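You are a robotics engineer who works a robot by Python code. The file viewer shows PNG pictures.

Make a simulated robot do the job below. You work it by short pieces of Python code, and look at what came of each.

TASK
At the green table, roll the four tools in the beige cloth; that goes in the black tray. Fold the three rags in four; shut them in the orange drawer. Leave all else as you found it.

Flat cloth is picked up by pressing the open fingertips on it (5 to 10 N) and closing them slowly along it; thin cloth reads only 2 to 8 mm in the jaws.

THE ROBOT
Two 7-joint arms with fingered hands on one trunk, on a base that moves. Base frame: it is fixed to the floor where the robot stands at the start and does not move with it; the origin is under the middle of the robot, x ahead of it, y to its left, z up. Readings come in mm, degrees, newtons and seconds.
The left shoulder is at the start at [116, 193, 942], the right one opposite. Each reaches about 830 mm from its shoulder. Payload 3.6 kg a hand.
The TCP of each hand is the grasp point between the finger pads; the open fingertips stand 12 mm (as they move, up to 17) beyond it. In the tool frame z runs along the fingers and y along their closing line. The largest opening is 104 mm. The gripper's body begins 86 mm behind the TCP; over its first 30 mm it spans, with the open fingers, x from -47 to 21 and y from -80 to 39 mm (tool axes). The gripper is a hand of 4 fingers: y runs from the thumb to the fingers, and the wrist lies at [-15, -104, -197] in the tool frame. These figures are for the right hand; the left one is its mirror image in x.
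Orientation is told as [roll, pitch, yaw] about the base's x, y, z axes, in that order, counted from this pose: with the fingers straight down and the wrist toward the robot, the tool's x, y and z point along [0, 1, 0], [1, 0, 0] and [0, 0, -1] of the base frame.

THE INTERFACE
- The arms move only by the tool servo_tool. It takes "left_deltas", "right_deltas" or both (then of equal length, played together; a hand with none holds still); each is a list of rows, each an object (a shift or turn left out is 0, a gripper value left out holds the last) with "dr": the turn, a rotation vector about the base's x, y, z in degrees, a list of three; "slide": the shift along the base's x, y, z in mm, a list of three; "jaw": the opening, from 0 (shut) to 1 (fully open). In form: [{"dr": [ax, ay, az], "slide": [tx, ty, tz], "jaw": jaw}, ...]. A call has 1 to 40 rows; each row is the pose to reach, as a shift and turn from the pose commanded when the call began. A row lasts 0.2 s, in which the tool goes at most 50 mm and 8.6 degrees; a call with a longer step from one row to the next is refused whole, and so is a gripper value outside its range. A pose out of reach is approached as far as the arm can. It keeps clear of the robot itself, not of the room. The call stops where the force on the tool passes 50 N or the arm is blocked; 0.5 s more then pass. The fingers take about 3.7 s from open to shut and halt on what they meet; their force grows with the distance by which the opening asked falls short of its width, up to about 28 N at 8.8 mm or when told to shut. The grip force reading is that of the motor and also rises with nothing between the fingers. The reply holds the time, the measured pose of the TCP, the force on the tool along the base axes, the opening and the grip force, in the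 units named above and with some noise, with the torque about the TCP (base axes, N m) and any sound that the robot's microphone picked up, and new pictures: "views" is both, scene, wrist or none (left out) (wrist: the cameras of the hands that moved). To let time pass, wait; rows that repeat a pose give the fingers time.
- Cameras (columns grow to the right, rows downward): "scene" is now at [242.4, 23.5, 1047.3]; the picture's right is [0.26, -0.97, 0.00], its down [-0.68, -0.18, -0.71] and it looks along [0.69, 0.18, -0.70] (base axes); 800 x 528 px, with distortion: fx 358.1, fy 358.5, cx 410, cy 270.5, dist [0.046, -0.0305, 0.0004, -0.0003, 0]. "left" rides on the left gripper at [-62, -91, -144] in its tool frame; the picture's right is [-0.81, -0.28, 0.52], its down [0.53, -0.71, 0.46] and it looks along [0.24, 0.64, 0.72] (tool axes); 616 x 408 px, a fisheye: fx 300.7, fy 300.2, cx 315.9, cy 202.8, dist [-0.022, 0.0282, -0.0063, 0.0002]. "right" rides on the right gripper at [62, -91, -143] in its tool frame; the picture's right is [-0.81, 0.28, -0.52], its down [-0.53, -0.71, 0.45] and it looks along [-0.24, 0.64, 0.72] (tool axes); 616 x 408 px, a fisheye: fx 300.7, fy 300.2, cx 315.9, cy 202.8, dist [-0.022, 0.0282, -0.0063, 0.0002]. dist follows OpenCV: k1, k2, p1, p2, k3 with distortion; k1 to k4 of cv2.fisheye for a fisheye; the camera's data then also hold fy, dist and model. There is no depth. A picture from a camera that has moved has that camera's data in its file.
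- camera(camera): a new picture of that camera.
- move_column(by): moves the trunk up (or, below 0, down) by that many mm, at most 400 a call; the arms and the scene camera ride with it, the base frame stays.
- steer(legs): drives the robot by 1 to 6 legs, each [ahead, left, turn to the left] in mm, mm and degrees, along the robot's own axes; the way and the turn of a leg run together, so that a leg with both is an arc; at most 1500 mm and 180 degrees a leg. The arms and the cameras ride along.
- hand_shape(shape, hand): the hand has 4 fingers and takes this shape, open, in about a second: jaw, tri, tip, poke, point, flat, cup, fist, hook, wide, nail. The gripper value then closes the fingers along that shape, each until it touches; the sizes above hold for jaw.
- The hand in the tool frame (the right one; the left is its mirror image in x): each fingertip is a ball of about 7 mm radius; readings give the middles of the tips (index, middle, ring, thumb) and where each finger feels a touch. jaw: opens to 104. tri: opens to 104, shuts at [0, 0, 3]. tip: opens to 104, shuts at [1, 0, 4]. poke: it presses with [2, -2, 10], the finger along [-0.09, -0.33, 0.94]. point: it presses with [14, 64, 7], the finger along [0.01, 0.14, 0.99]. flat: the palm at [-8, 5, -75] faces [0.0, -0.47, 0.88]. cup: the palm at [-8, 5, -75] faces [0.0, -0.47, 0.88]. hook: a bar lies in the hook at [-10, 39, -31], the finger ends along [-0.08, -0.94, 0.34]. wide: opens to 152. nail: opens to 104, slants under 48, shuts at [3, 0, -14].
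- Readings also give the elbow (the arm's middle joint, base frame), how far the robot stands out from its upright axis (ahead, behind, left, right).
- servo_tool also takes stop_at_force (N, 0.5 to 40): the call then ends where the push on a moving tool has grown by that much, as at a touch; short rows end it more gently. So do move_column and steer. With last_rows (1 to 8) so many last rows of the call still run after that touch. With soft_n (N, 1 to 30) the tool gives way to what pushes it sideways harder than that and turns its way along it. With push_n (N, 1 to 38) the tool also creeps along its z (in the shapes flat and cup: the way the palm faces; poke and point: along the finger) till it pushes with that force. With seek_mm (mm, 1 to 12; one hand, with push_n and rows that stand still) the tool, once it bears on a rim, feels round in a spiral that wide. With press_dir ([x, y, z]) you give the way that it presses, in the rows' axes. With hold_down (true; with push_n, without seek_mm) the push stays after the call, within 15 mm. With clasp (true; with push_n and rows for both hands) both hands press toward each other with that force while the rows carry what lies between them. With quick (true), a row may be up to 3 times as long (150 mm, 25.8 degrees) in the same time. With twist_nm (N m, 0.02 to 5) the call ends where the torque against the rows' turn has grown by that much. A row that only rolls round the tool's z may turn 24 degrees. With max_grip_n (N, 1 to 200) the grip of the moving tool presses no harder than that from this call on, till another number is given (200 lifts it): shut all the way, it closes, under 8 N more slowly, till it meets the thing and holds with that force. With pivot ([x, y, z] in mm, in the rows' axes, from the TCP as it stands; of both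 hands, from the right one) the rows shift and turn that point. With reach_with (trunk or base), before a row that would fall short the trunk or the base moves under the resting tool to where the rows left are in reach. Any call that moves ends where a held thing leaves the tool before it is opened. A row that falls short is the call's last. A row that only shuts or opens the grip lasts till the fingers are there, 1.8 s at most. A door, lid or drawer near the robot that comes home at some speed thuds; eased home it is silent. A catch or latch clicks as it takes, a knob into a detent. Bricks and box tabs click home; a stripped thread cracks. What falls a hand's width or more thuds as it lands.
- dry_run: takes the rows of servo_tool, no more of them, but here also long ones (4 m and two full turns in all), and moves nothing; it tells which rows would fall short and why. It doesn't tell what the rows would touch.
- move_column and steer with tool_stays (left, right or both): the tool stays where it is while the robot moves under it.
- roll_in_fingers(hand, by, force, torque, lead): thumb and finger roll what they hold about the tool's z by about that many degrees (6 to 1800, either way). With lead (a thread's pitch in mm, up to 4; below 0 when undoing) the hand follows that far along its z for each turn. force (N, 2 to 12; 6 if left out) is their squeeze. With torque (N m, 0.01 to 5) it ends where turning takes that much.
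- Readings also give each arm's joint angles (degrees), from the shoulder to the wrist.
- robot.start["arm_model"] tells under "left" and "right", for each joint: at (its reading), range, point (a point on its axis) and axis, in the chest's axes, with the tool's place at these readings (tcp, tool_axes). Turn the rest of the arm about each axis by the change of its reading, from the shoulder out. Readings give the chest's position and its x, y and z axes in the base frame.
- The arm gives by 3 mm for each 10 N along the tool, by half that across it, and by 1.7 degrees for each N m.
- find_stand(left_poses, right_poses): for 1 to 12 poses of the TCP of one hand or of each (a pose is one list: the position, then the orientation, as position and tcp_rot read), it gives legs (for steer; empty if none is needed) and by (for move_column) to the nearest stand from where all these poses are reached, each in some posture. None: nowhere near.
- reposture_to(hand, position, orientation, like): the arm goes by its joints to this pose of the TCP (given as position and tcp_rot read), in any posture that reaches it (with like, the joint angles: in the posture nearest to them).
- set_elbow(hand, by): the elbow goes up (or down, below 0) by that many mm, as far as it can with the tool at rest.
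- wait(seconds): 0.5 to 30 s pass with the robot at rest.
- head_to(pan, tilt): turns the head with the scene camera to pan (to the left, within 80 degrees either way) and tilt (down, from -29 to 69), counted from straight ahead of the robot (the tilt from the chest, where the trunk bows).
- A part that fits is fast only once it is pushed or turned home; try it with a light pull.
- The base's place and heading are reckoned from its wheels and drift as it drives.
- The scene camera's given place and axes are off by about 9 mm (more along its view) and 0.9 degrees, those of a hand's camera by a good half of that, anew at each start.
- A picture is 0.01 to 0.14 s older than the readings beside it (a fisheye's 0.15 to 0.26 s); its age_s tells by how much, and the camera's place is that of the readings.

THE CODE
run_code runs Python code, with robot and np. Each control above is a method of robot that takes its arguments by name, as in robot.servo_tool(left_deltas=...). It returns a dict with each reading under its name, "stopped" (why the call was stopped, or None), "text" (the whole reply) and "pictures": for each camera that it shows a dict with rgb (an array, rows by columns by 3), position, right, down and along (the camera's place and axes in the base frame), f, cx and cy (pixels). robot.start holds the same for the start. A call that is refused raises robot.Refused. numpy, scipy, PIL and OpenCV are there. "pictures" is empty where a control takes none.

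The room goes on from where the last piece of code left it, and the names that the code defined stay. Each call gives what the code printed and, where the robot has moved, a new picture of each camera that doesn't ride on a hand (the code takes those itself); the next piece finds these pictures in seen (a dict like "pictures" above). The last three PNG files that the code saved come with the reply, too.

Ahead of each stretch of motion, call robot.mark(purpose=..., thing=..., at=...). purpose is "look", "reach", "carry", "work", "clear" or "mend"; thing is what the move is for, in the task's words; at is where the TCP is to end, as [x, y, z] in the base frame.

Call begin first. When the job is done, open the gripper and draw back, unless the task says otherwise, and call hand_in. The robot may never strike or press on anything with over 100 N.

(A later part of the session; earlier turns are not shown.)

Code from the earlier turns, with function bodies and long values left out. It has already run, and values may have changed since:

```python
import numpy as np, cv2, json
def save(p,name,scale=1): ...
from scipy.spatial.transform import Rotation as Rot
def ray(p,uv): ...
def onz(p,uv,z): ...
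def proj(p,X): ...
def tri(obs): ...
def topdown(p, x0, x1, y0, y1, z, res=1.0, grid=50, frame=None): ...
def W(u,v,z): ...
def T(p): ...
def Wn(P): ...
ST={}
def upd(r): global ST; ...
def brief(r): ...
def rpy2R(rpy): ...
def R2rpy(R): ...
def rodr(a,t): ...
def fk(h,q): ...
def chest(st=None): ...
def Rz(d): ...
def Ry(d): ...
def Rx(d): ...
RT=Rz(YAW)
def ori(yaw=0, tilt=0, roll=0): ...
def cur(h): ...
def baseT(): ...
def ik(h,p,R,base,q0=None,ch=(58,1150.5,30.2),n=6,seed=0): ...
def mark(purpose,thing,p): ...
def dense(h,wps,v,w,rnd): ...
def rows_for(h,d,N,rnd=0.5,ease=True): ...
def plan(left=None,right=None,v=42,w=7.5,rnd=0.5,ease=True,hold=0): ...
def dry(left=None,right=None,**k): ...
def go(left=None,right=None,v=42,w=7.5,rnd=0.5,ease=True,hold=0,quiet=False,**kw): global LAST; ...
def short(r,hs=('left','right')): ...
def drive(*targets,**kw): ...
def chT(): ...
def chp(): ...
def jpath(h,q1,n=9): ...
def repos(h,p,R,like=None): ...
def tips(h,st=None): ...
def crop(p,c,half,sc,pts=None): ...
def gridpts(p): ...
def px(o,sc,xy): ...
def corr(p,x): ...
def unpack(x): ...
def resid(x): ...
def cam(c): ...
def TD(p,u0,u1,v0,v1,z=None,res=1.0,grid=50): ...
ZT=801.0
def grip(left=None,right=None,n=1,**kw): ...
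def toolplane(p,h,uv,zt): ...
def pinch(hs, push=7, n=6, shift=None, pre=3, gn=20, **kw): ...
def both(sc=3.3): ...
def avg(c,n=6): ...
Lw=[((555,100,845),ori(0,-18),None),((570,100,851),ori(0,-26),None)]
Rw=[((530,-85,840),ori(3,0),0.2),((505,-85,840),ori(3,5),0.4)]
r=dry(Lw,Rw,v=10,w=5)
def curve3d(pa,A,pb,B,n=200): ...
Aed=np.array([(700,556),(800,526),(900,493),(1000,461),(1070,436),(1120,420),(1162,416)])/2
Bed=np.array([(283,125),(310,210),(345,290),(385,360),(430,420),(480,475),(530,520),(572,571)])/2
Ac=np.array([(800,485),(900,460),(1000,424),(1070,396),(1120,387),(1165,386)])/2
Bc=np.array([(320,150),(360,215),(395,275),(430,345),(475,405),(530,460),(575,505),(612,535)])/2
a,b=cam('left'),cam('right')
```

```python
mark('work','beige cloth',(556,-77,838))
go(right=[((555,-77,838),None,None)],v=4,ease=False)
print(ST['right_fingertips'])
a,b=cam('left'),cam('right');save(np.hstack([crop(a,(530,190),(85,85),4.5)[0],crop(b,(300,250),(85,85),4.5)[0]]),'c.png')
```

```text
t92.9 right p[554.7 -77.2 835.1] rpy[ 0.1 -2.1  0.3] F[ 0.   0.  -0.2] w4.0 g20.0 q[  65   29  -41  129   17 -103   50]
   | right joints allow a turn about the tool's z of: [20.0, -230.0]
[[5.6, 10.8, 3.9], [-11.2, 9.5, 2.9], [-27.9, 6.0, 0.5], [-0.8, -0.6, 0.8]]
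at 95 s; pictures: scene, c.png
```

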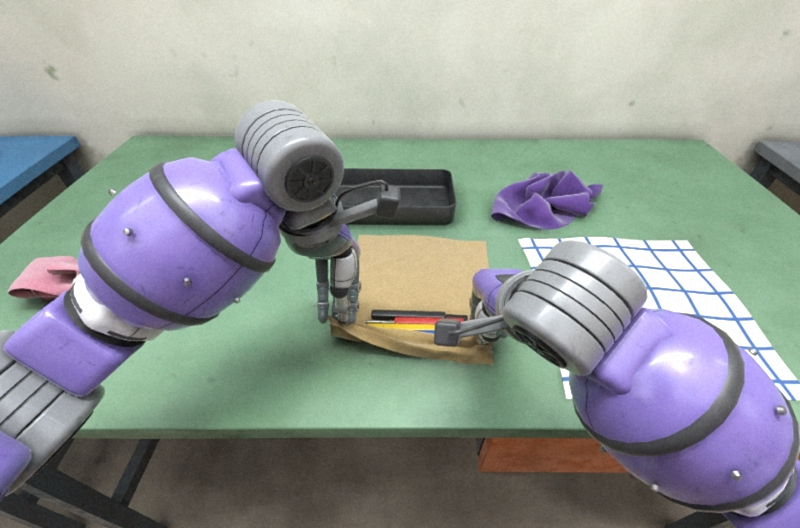

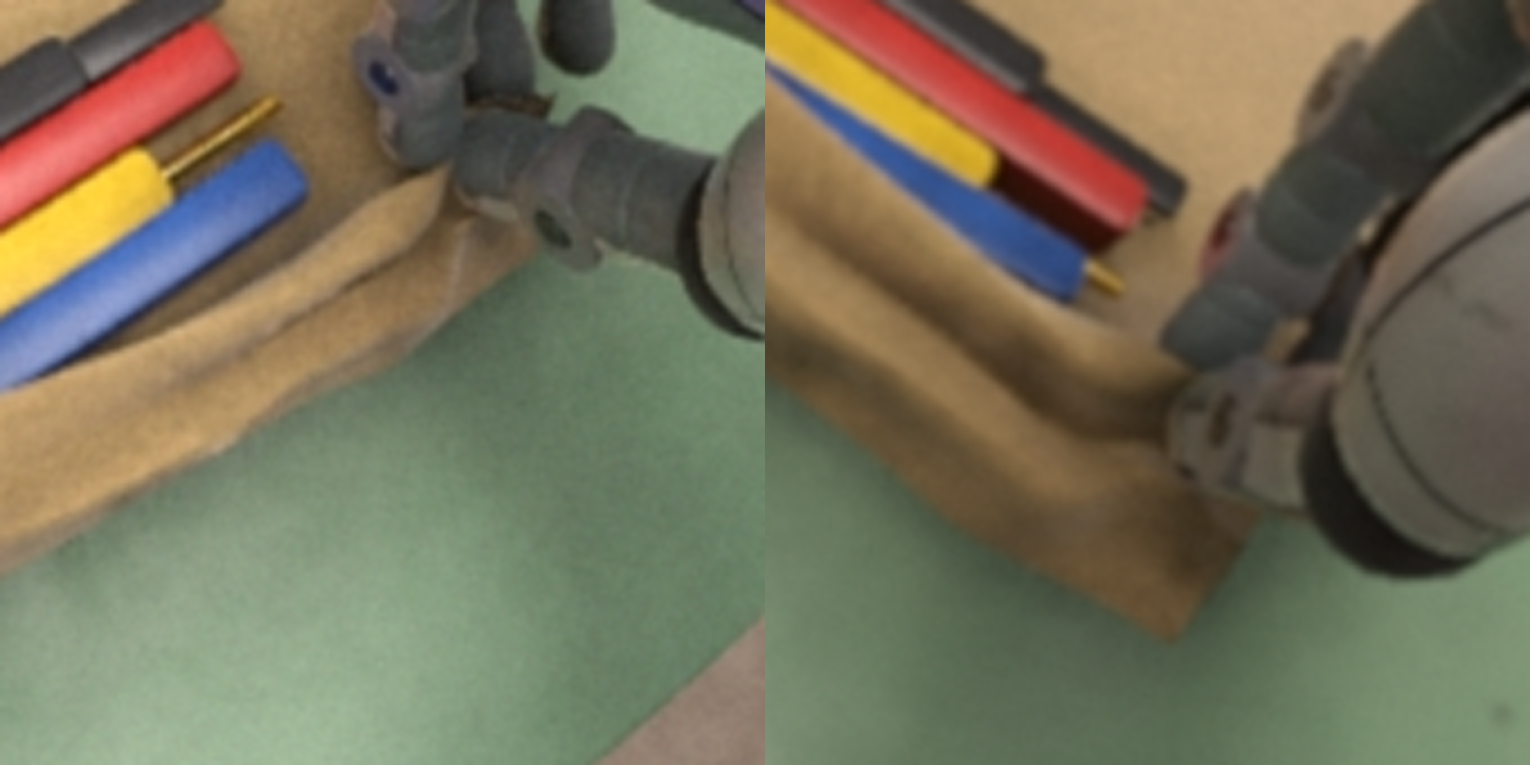

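```python
mark('work','beige cloth',(625,94,845))
Lw=[((597,98,854),ori(0,-42),None),((625,94,845),ori(0,-55),None)]
Rw=[((565,-76,848),ori(0,-15),None),((585,-75,850),ori(0,-35),None)]
r=dry(Lw,Rw,v=8,w=5)
if 'short' not in r['text']:
    go(Lw,Rw,v=8,w=5)
a,b=cam('left'),cam('right');save(a,'l.png',2);save(b,'r.png',2)
```

```text
rows 9 every row is in reach
left fingertips at the last pose, as now bent (base frame): [[556.0, 300.0, 838.0], [550.0, 318.0, 839.0], [544.0, 334.0, 842.0], [553.0, 309.0, 843.0]]
right fingertips at the last pose, as now bent (base frame): [[578.0, 142.0, 841.0], [584.0, 126.0, 842.0], [589.0, 110.0, 846.0], [573.0, 134.0, 850.0]]
t97.8 left p[625.2  94.2 844. ] rpy[ 0.3 54.6  0.1] F[-0.8 -0.4 -1.5] w0.7 g19.8 q[ 110    8  -71   39   78 -107   30]
t97.8 right p[585.  -74.2 849.9] rpy[-0.2 35.1 -0.2] F[ 0.5 -1.2 -1.2] w4.0 g20.2 q[  94   24  -53   89   60 -110   50]
   | left joints allow a turn about the tool's z of: [40.0, -30.0]
   | right joints allow a turn about the tool's z of: [60.0, -100.0]
at 99 s; pictures: scene, l.png, r.png
```

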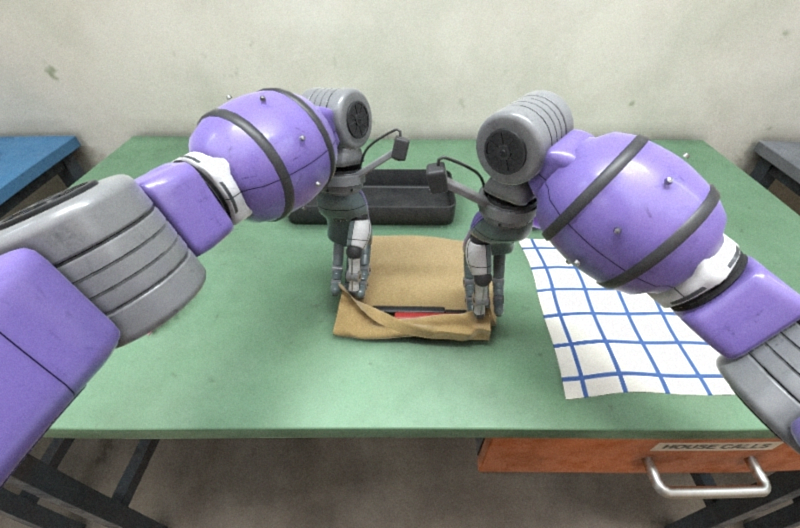

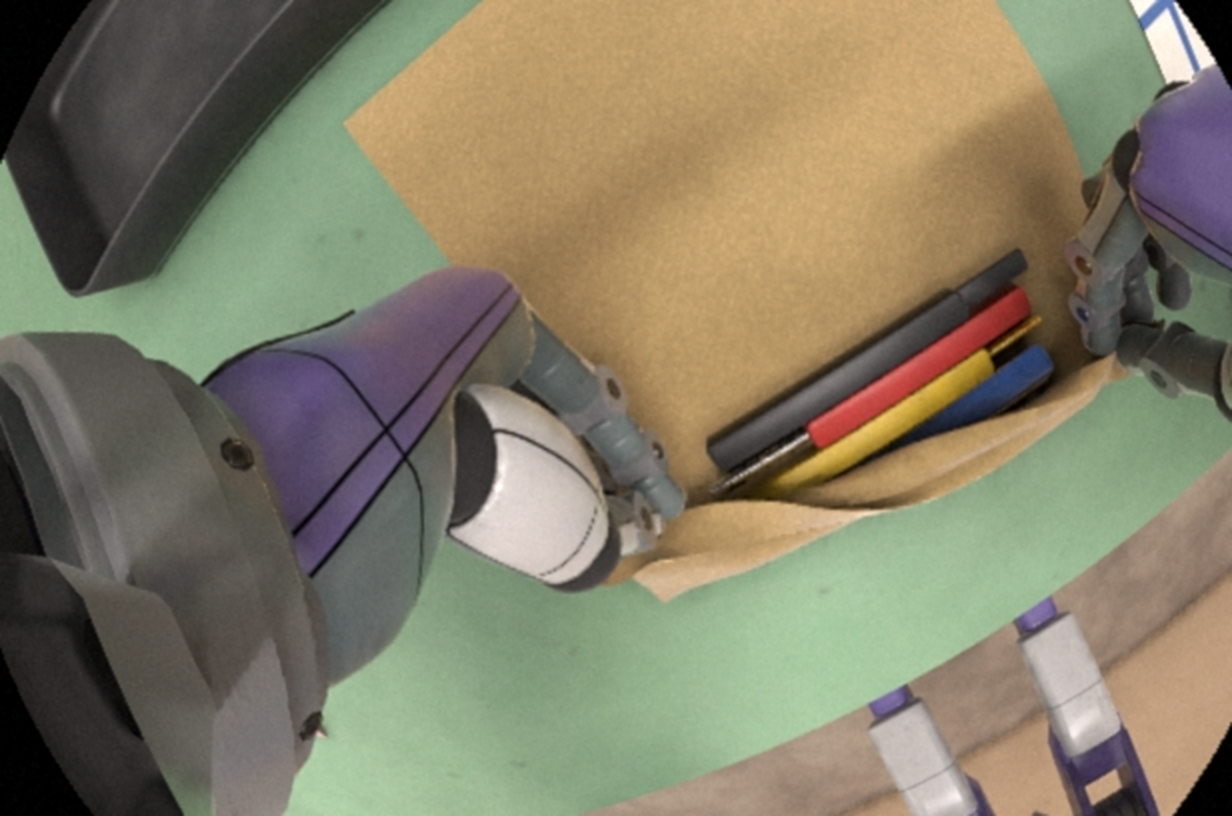

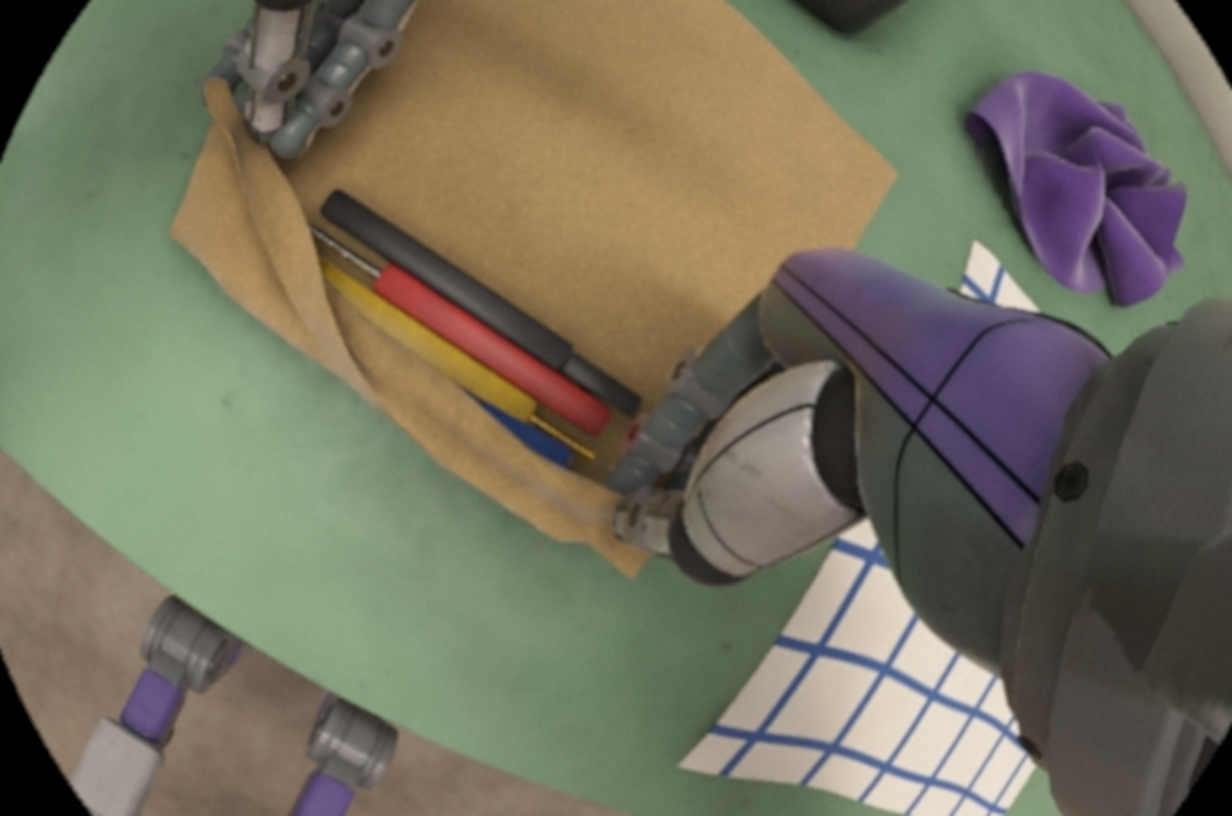

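```python
mark('work','beige cloth',(668,94,828))
Lw=[((648,94,842),ori(0,-44),None),((668,94,828),ori(0,-35),None)]
Rw=[((612,-75,846),ori(0,-45),None),((634,-75,834),ori(0,-48),None)]
r=dry(Lw,Rw,v=8,w=5)
if 'short' not in r['text']:
    go(Lw,Rw,v=8,w=5)
a,b=cam('left'),cam('right');save(a,'l.png',2);save(b,'r.png',2)
```

```text
rows 8 every row is in reach
left fingertips at the last pose, as now bent (base frame): [[599.0, 316.0, 822.0], [592.0, 333.0, 824.0], [585.0, 349.0, 827.0], [594.0, 324.0, 827.0]]
right fingertips at the last pose, as now bent (base frame): [[622.0, 158.0, 824.0], [629.0, 142.0, 824.0], [634.0, 126.0, 829.0], [619.0, 151.0, 834.0]]
t101.7 left p[668.2  94.  828.2] rpy[ 0.1 35.4  0.1] F[-0.4 -0.  -0.8] w0.7 g19.7 q[108  16 -71  57  69 -93  38]
t101.7 right p[634.  -75.8 833.6] rpy[ 0.1 48.  -0.1] F[ 1.  -1.3 -1.2] w3.6 g20.4 q[ 105   13  -63   50   69 -105   33]
   | left joints allow a turn about the tool's z of: [60.0, -40.0]
   | right joints allow a turn about the tool's z of: [40.0, -50.0]
at 102 s; pictures: scene, l.png, r.png
```

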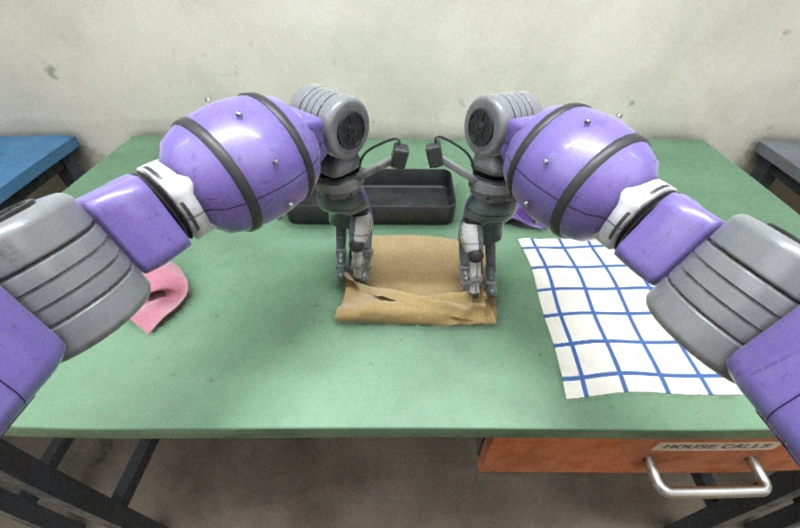

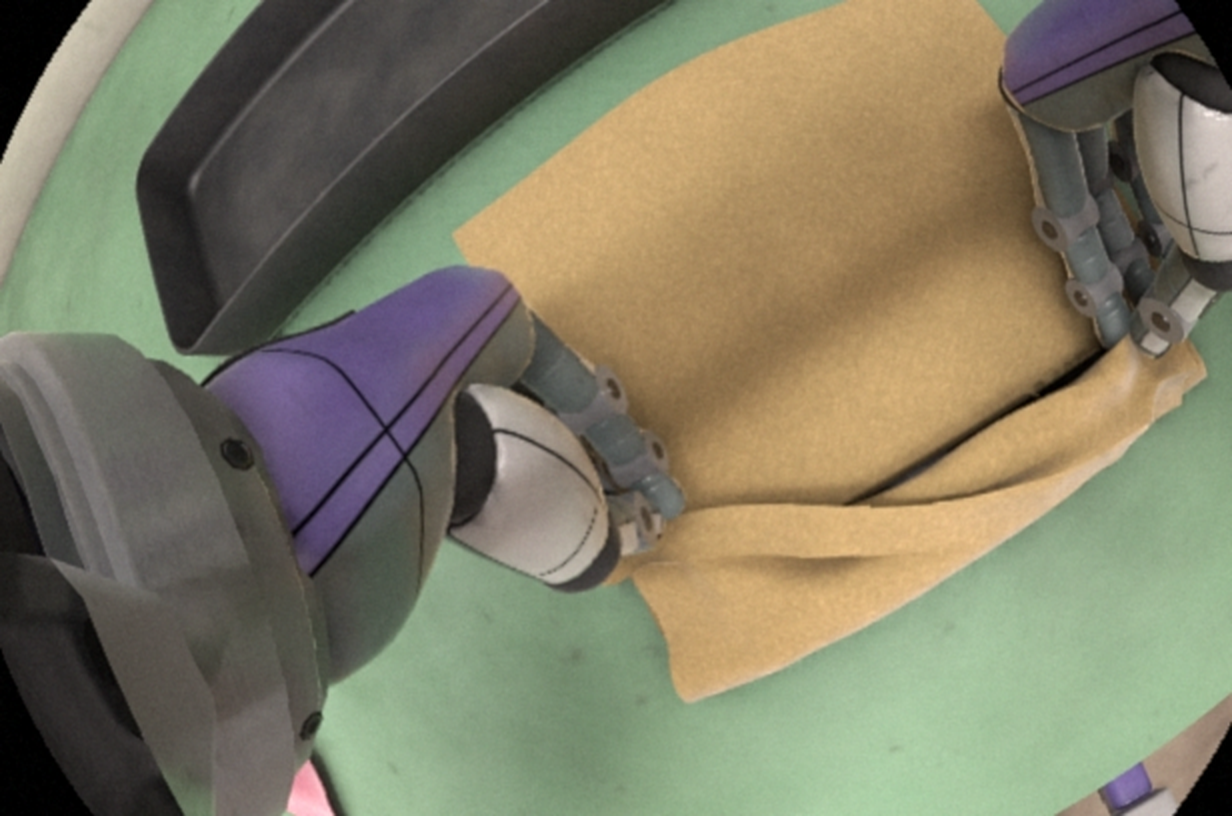

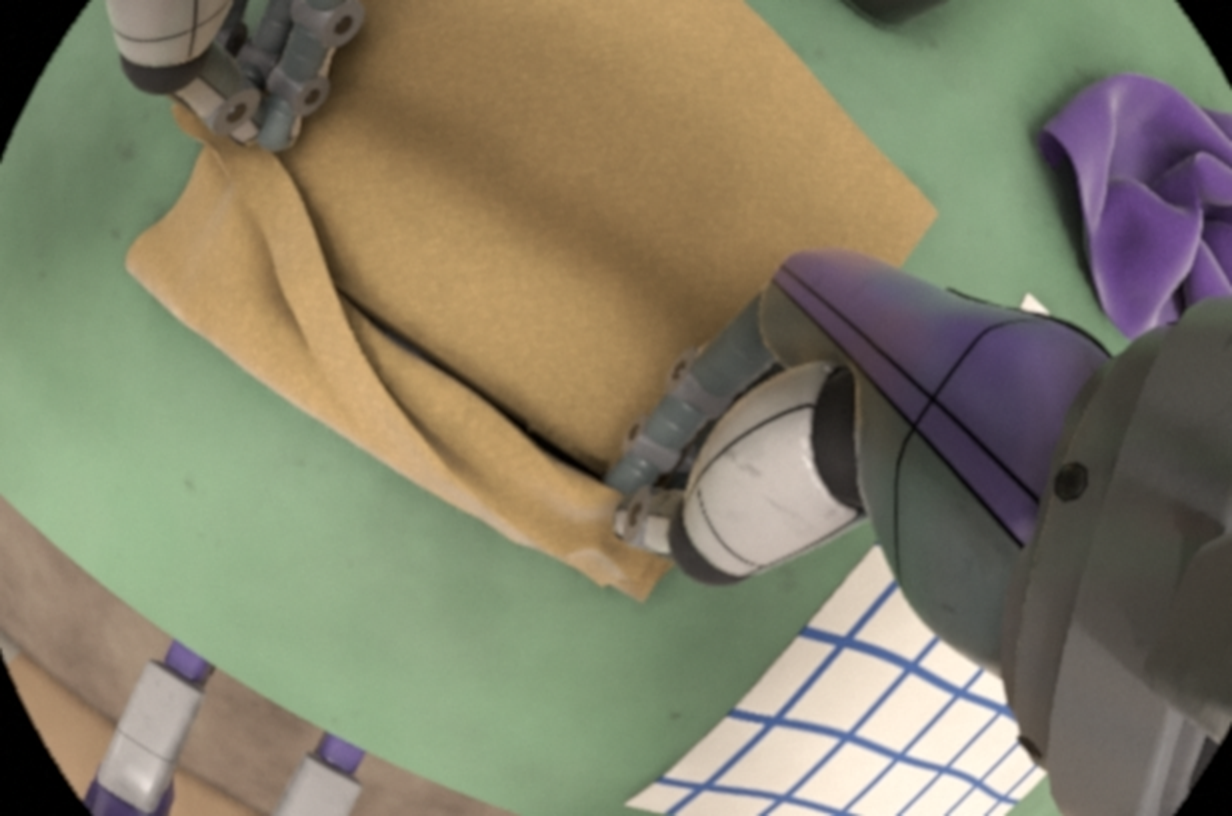

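```python
mark('clear','beige cloth',(720,100,880))
grip(0.22,0.22)
Lw=[((690,96,845),ori(0,-32),0.3),((730,105,885),ori(0,-5),0.5)]
Rw=[((658,-76,848),ori(0,-42),0.3),((705,-85,885),ori(0,-5),0.5)]
go(Lw,Rw,v=20,w=6)
a,b=cam('left'),cam('right');s_=avg('scene');save(a,'l.png',2);save(b,'r.png',2);save(TD(s_,540,850,-150,180,ZT+12,0.35,25),'t0.png')
```

```text
t102.9 left p[668.3  94.2 828.4] rpy[ 0.1 35.4  0.1] F[-0.5 -0.  -0.8] w20.9 g0.1 q[108  16 -71  57  69 -93  38]
t102.9 right p[633.9 -75.8 833.7] rpy[ 0.1 47.9 -0.1] F[ 1.2 -1.2 -1.7] w22.3 g0.1 q[ 105   13  -63   51   69 -105   33]
   | left joints allow a turn about the tool's z of: [60.0, -40.0]
   | right joints allow a turn about the tool's z of: [40.0, -50.0]
t105.2 left p[729.3 104.2 885. ] rpy[ 0.1  4.9 -0. ] F[-0.1  0.   0. ] w50.4 g0.1 q[110  26 -72  80  52 -79  51]
t105.2 right p[705.2 -85.  885.2] rpy[-0.3  4.9  0.2] F[ 0.1 -0.3 -0.3] w51.1 g0.1 q[103  29 -64  88  47 -85  50]
   | left joints allow a turn about the tool's z of: [80.0, -80.0]
   | right joints allow a turn about the tool's z of: [90.0, -90.0]
at 105 s; pictures: scene, l.png, r.png, t0.png
```

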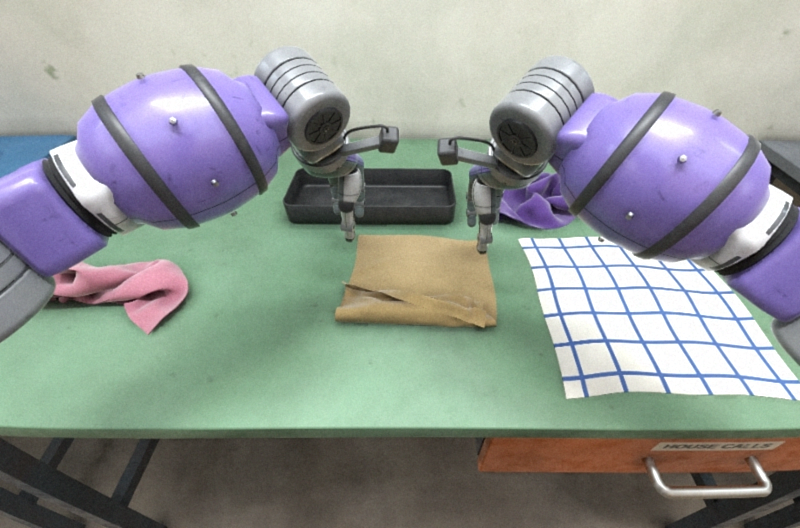

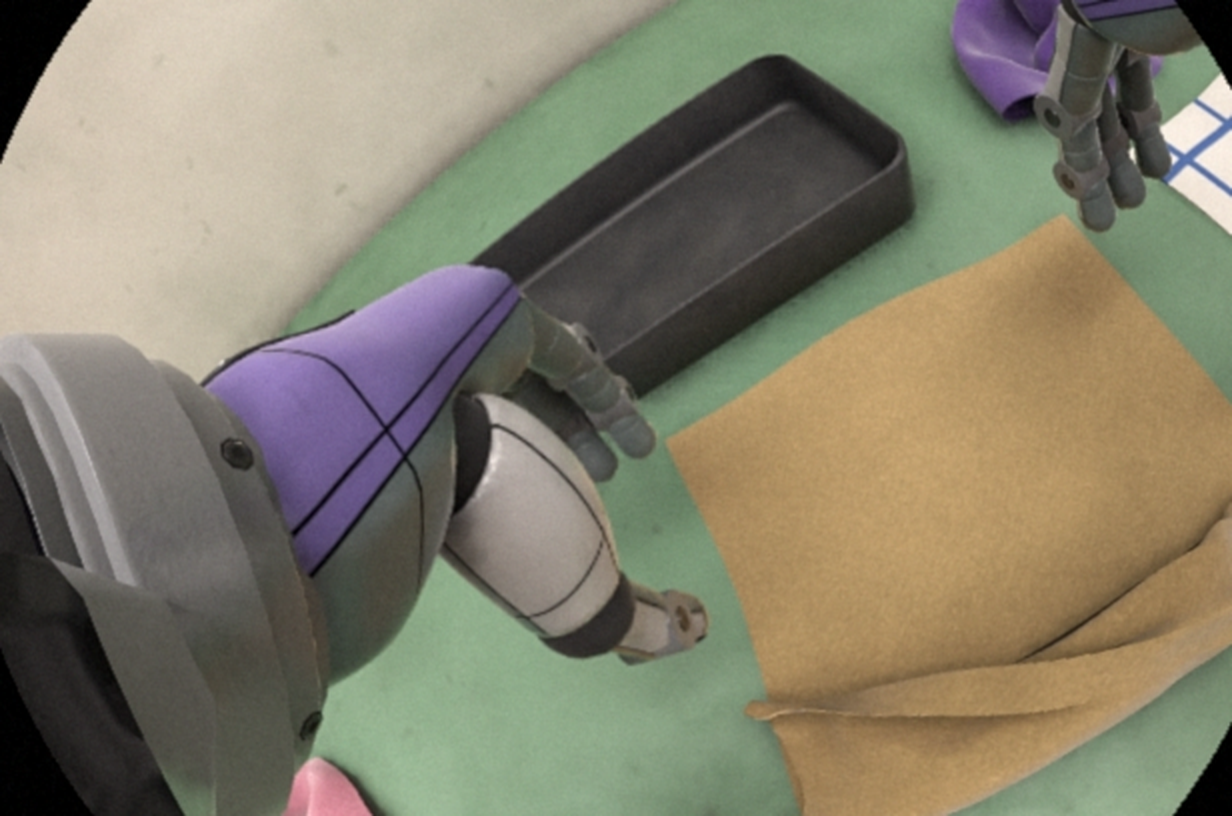

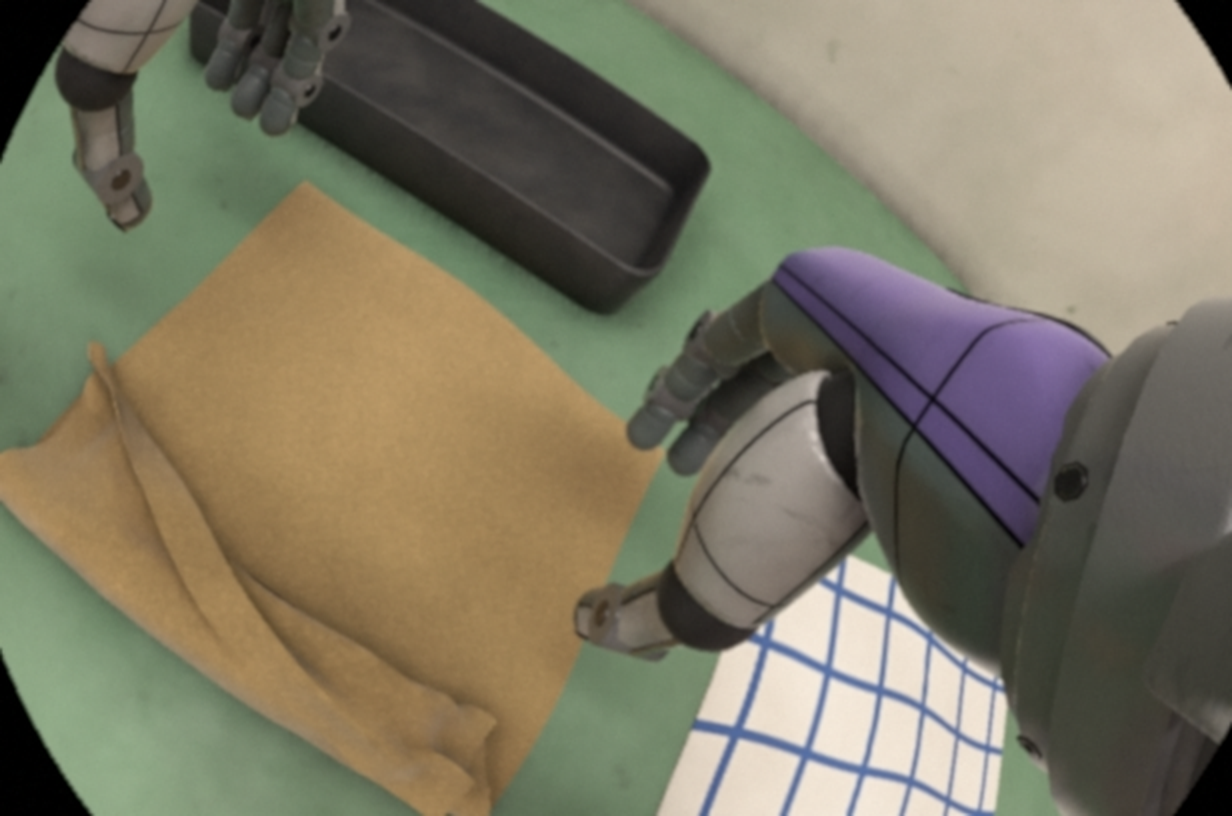

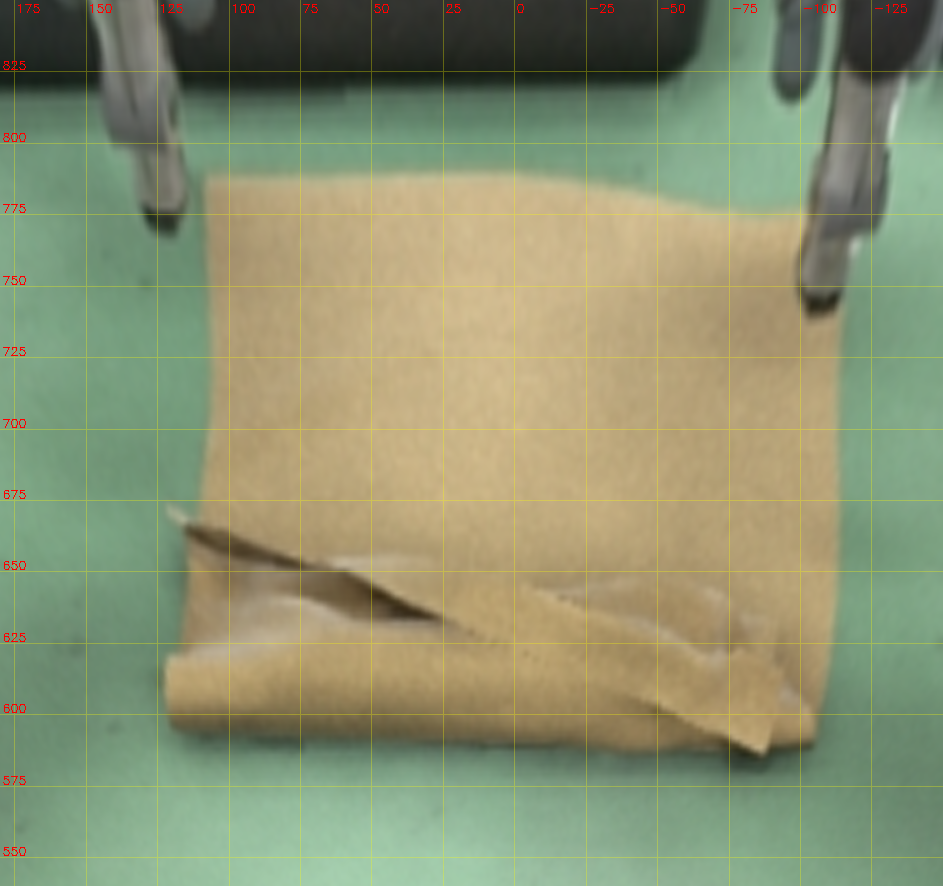

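```python
save(np.hstack([TD(a,700,880,-130,150,ZT+2,0.4,25),TD(b,700,880,-130,150,ZT+2,0.4,25)]),'t0.png')
X,e=tri([(a,(905/2,140/2)),(b,(655/2,272/2))]);print(T(X),e)
X,e=tri([(a,(775/2,57/2)),(b,(709/2,163/2))]);print(T(X),e)
X,e=tri([(a,(748/2,708/2)),(b,(95/2,344/2))]);print('lip corner',T(X),e)
print(T(onz(s_,[(285,204),(454,204),(297,169),(448,169)],ZT+50)))
```

```text
[836.46 -63.57 852.05] [0.4, 0.4]
[965.45 -64.19 842.56] [1.5, 1.5]
lip corner [670.85 118.16 816.82] [0.6, 0.6]
[[824.12 238.24 851.  ]
 [830.32 -62.93 851.  ]
 [948.53 245.22 851.  ]
 [956.28 -60.99 851.  ]]
at 105 s; pictures: t0.png
```

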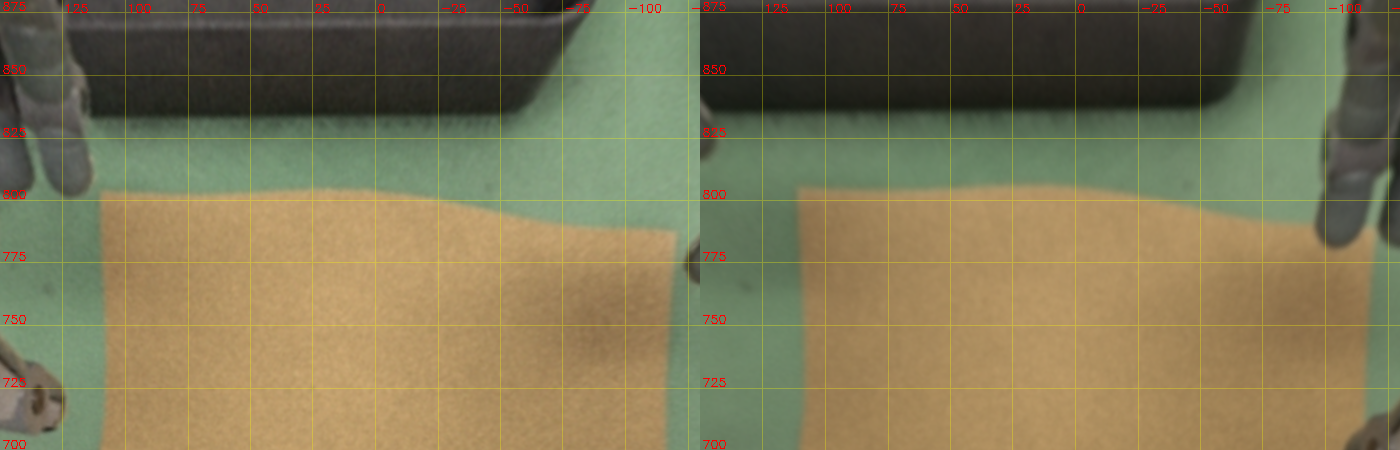

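```python
mark('reach','beige cloth',(771,82,817))
Lw=[((768,84,845),ori(0,4),0.35),((771,82,832),None,None,14),((771,82,818),None,None,7)]
Rw=[((755,-91,845),ori(0,4),0.35),((757,-91,832),None,None,14),((757,-91,818),None,None,7)]
r=dry(Lw,Rw,v=30)
if 'short' not in r['text']:
    go(Lw,Rw,v=30,hold=1)
    mark('work','beige cloth',(756,82,812))
    pinch(['left','right'],shift={'left':(-15,0,0),'right':(-15,0,0)},n=8,gn=20,push=8)
    a,b=both()
```

```text
rows 7 every row is in reach
left fingertips at the last pose, as now bent (base frame): [[727.0, 354.0, 816.0], [721.0, 370.0, 816.0], [716.0, 386.0, 820.0], [663.0, 336.0, 813.0]]
right fingertips at the last pose, as now bent (base frame): [[770.0, 197.0, 816.0], [776.0, 181.0, 816.0], [783.0, 166.0, 820.0], [709.0, 168.0, 813.0]]
t106.9 left p[771.6  82.1 817.5] rpy[-0.2 -4.   0. ] F[0.  0.3 0.4] w35.6 g0.1 q[104  21 -77  71  39 -64  56]
t106.9 right p[757.1 -90.6 817.8] rpy[ 0.1 -3.6  0. ] F[-0.4 -0.1  0. ] w36.0 g0.0 q[ 97  27 -66  78  35 -68  50]
   | left joints allow a turn about the tool's z of: [70.0, -60.0]
   | right joints allow a turn about the tool's z of: [50.0, -80.0]
t110.0 left p[757.8  81.8 814. ] rpy[-0.4 -4.4  0. ] F[ 1.2 -1.  10.5] w0.0 g20.0 q[102  23 -77  76  37 -66  59]
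t110.0 right p[743.6 -89.4 810.7] rpy[ 0.4 -4.2 -0. ] F[1.5 0.7 8.1] w7.6 g20.3 q[ 94  28 -66  82  33 -69  52]
   | left joints allow a turn about the tool's z of: [80.0, -70.0]
   | right joints allow a turn about the tool's z of: [50.0, -90.0]
left tips [[-7.3, 4.9, 5.8], [11.4, 1.8, 3.8], [27.9, 0.0, 0.1], [0.4, -1.3, 4.9]]
right tips [[5.0, 9.6, 2.9], [-10.9, 6.7, 0.6], [-27.6, 6.9, -0.2], [0.1, 3.4, -1.7]]
at 112 s; pictures: scene, c.png
```

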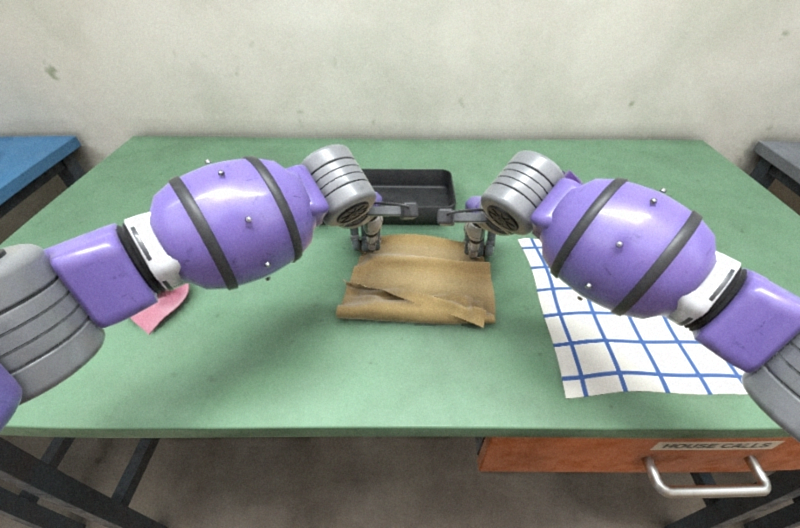

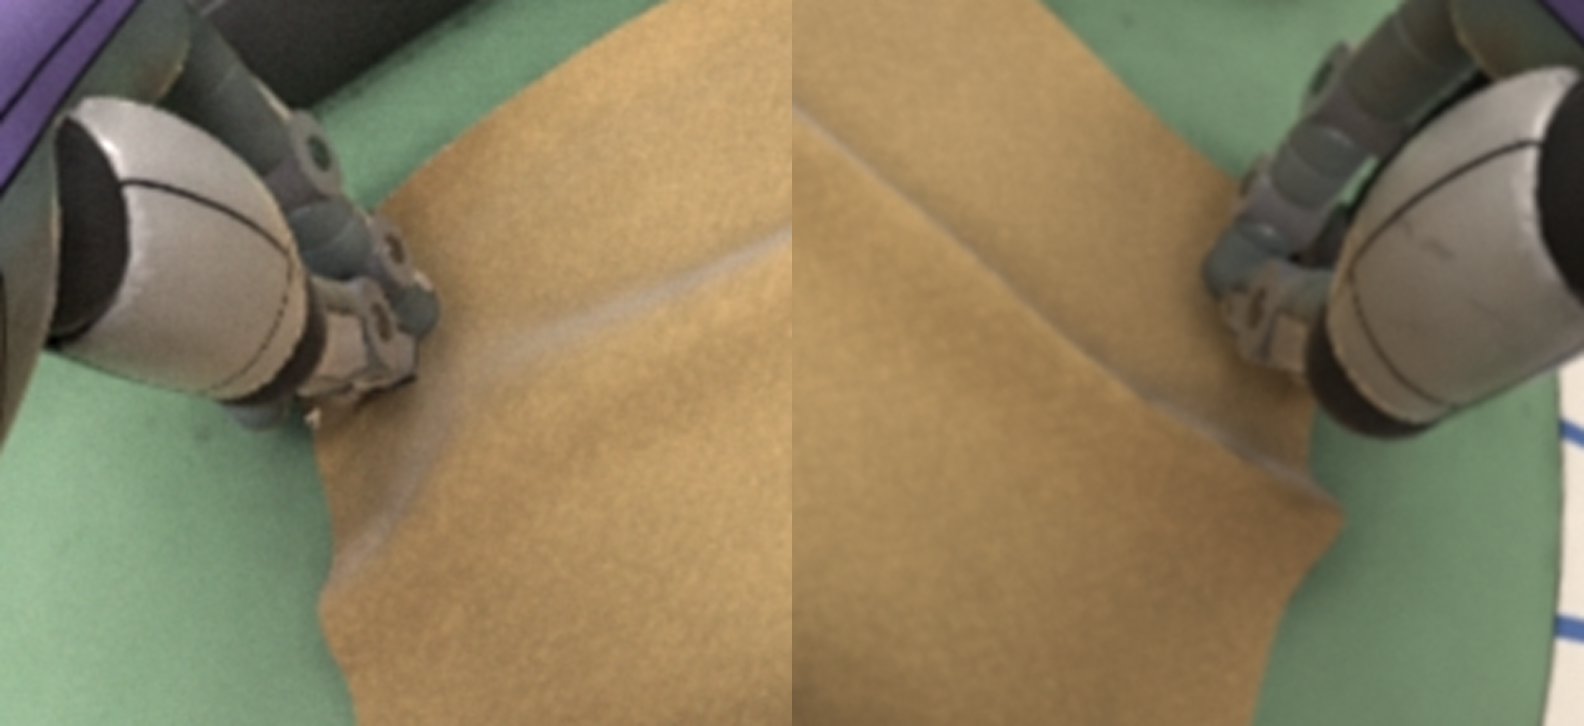

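```python
def tq(h): return (RT.T@np.array(ST[h+'_wrist_torque'])).round(3)
print(tq('left'),tq('right'))
mark('mend','beige cloth',(771,82,814))
pl,_=cur('left');pr,_=cur('right')
go([(pl+[13,0,0],None,0.35)],[(pr+[13,0,0],None,0.35)],v=3,ease=False,hold=2)
print(tq('left'),tq('right'),ST['left_fingertips'],ST['right_fingertips'])
a,b=both()
```

```text
[-0.01  0.12 -0.01] [ 0.06 -0.07  0.01]
t114.2 left p[770.3  82.1 813.6] rpy[-0.4 -4.  -0. ] F[2.2 0.1 9.3] w49.3 g0.1 q[103  21 -76  71  38 -64  56]
t114.2 right p[756.9 -90.1 813.3] rpy[ 0.3 -3.6 -0.1] F[ 2.4  0.2 12.1] w49.7 g0.0 q[ 96  26 -65  78  35 -68  49]
   | left_touch: [-, -, -, [-4.9, -37.2, 9.9]]
   | right_touch: [-, -, -, [3.9, -37.7, 9.8]]
   | left joints allow a turn about the tool's z of: [70.0, -60.0]
   | right joints allow a turn about the tool's z of: [50.0, -80.0]
[-0.01  0.31 -0.01] [0.03 0.36 0.  ] [[-6.0, 25.1, 4.0], [10.9, 26.1, 3.9], [28.6, 26.4, 0.7], [-0.1, -33.5, 1.3]] [[5.8, 26.5, 4.3], [-11.3, 26.1, 4.6], [-28.1, 25.1, -0.2], [-0.6, -35.0, 1.2]]
at 116 s; pictures: scene, c.png
```

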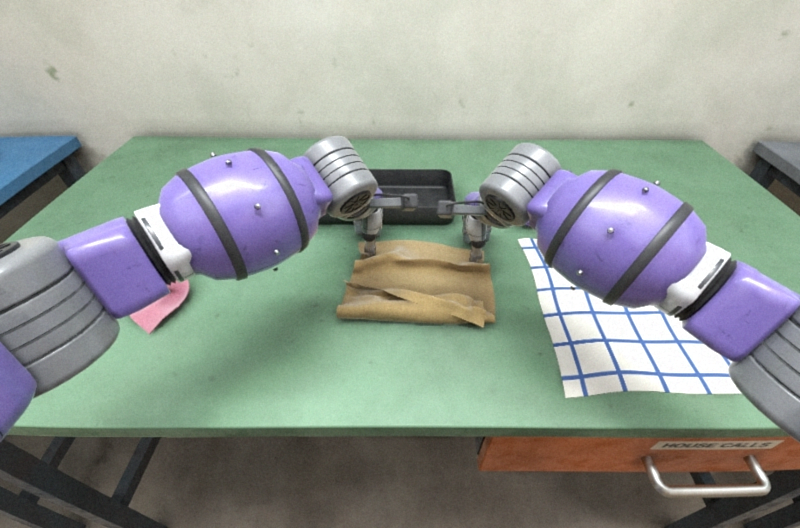

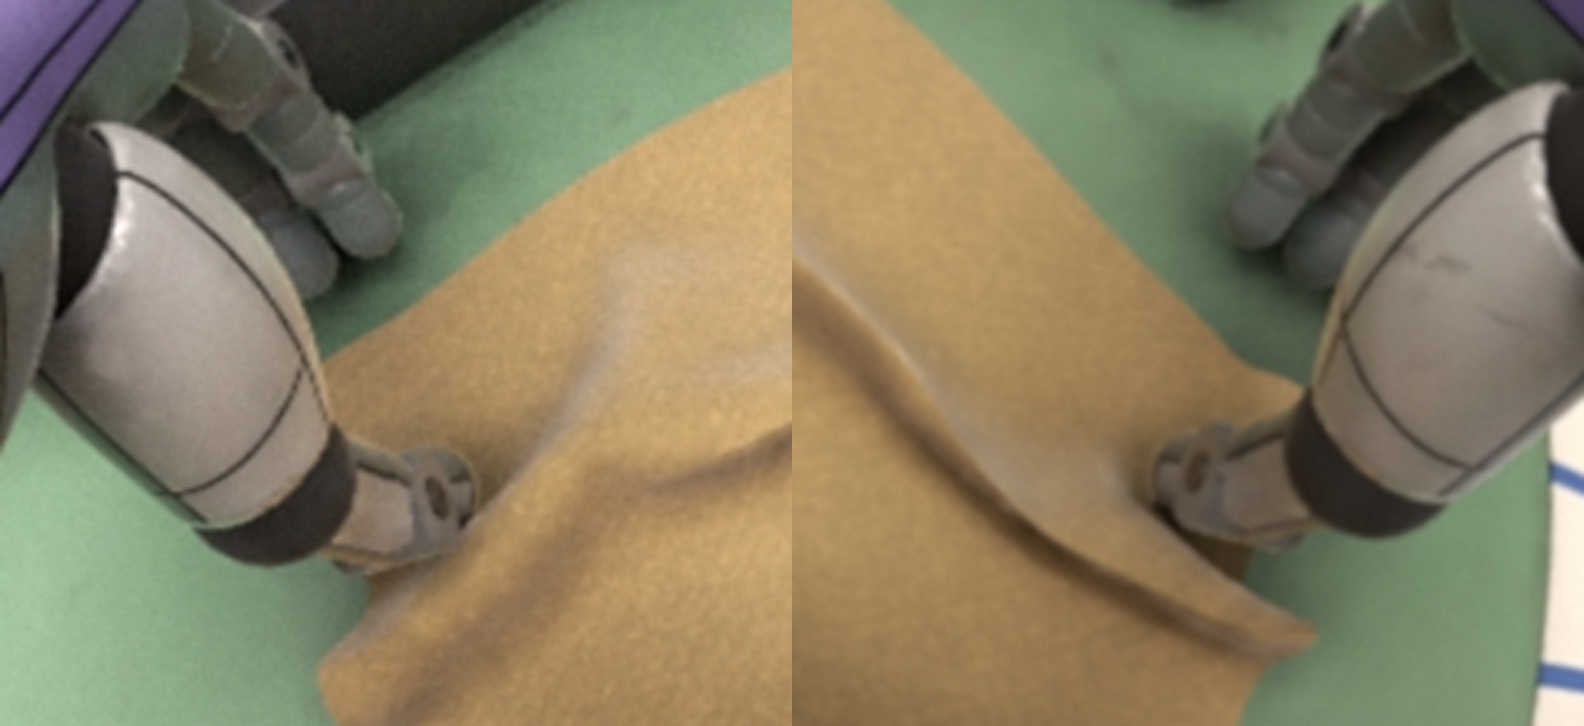

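```python
def press(hs,R=None,push=8,n=4):
    a={}
    for h in hs:
        p,R0_=cur(h); dr=np.degrees(RT@Rot.from_matrix((R[h] if R else R0_)@R0_.T).as_rotvec())
        a[h+'_deltas']=[{'dr':[float(x) for x in dr*min(1,(i+1)/2)]} for i in range(n)]
    r=upd(robot.servo_tool(**a,push_n=push)); short(r,hs)
    for h in hs: print(h,'lever',lever(h))
def lever(h):
    R=rpy2R(ST[h+'_tcp_rot']);F=R.T@np.array(ST[h+'_wrist_force']);M=R.T@np.array(ST[h+'_wrist_torque'])*1000
    # contact point (x,y) in the tool frame at z=11
    return np.round([(11*F[0]-M[1])/F[2],(M[0]+11*F[1])/F[2]],1),F.round(1)
print(lever('left'),lever('right'))
press(['left','right'],{'left':ori(0,0.8),'right':ori(0,0.8)})
print(ST['left_fingertips'],ST['right_fingertips'])
```

```text
(array([ -1.4, -37.8]), array([ 0.1,  2.8, -9.1])) (array([  2.2, -33.4]), array([  0.2,   3.2, -11.9]))
t118.2 left p[769.6  82.3 813. ] rpy[ 0.2 -0.6 -0.1] F[-0.9 -0.3  6.6] w37.8 g0.0 q[104  19 -76  67  42 -66  52]
t118.2 right p[755.9 -90.2 813.5] rpy[ 0.1 -0.9  0. ] F[ 0.2 -0.3  6.9] w34.6 g0.1 q[ 97  25 -65  75  38 -69  47]
   | left_touch: [-, -, -, [-4.6, -29.6, 12.0]]
   | right_touch: [-, -, -, [3.9, -29.8, 12.0]]
   | left joints allow a turn about the tool's z of: [70.0, -60.0]
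   | right joints allow a turn about the tool's z of: [50.0, -70.0]
left lever (array([ -4.2, -29.5]), array([-0.3, -0.8, -6.6]))
right lever (array([  5.4, -21.9]), array([-0.3,  0.3, -6.9]))
[[-6.2, 25.3, 4.0], [11.0, 24.6, 3.9], [28.6, 26.4, 0.7], [1.3, -26.2, 2.9]] [[6.6, 24.8, 4.1], [-10.8, 25.0, 3.3], [-28.1, 25.1, -0.2], [0.7, -25.2, 2.9]]
at 119 s; pictures: scene
```

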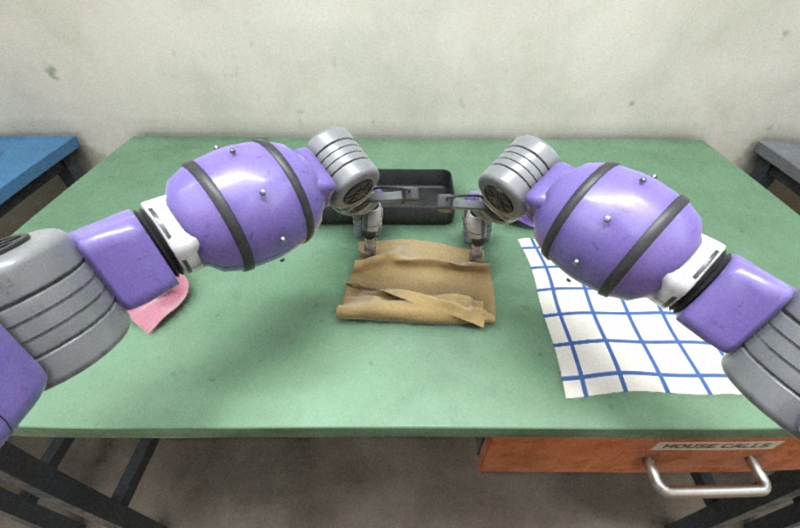

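```python
press(['left','right'],{'left':ori(0,-2.6),'right':ori(0,-2.0)})
print(ST['left_fingertips'],ST['right_fingertips'])
a,b=both()
```

```text
t120.1 left p[770.8  81.9 814. ] rpy[-0.3  1.8  0.4] F[0.2 0.6 8.3] w34.2 g0.0 q[105  18 -75  64  45 -66  50]
t120.1 right p[756.3 -90.3 812.6] rpy[ 0.   1.1 -0.1] F[ 0.1 -1.   7.6] w37.4 g0.0 q[ 98  24 -65  73  39 -70  45]
   | left_touch: [[-9.9, 25.7, 12.1], [10.1, 23.2, 12.2], -, -]
   | right_touch: [[9.8, 26.3, 12.3], [-7.4, 23.3, 11.9], -, -]
   | left joints allow a turn about the tool's z of: [60.0, -50.0]
   | right joints allow a turn about the tool's z of: [40.0, -70.0]
left lever (array([-6.7, 22.3]), array([ 0.5, -0. , -8.3]))
right lever (array([ 9.6, 31.2]), array([-1. , -0.1, -7.6]))
[[-6.2, 25.3, 4.0], [11.0, 24.6, 3.9], [28.6, 26.4, 0.7], [1.3, -26.2, 2.9]] [[6.6, 24.8, 4.1], [-10.8, 25.0, 3.3], [-28.1, 25.1, -0.2], [-0.3, -26.5, 2.4]]
at 121 s; pictures: scene, c.png
```

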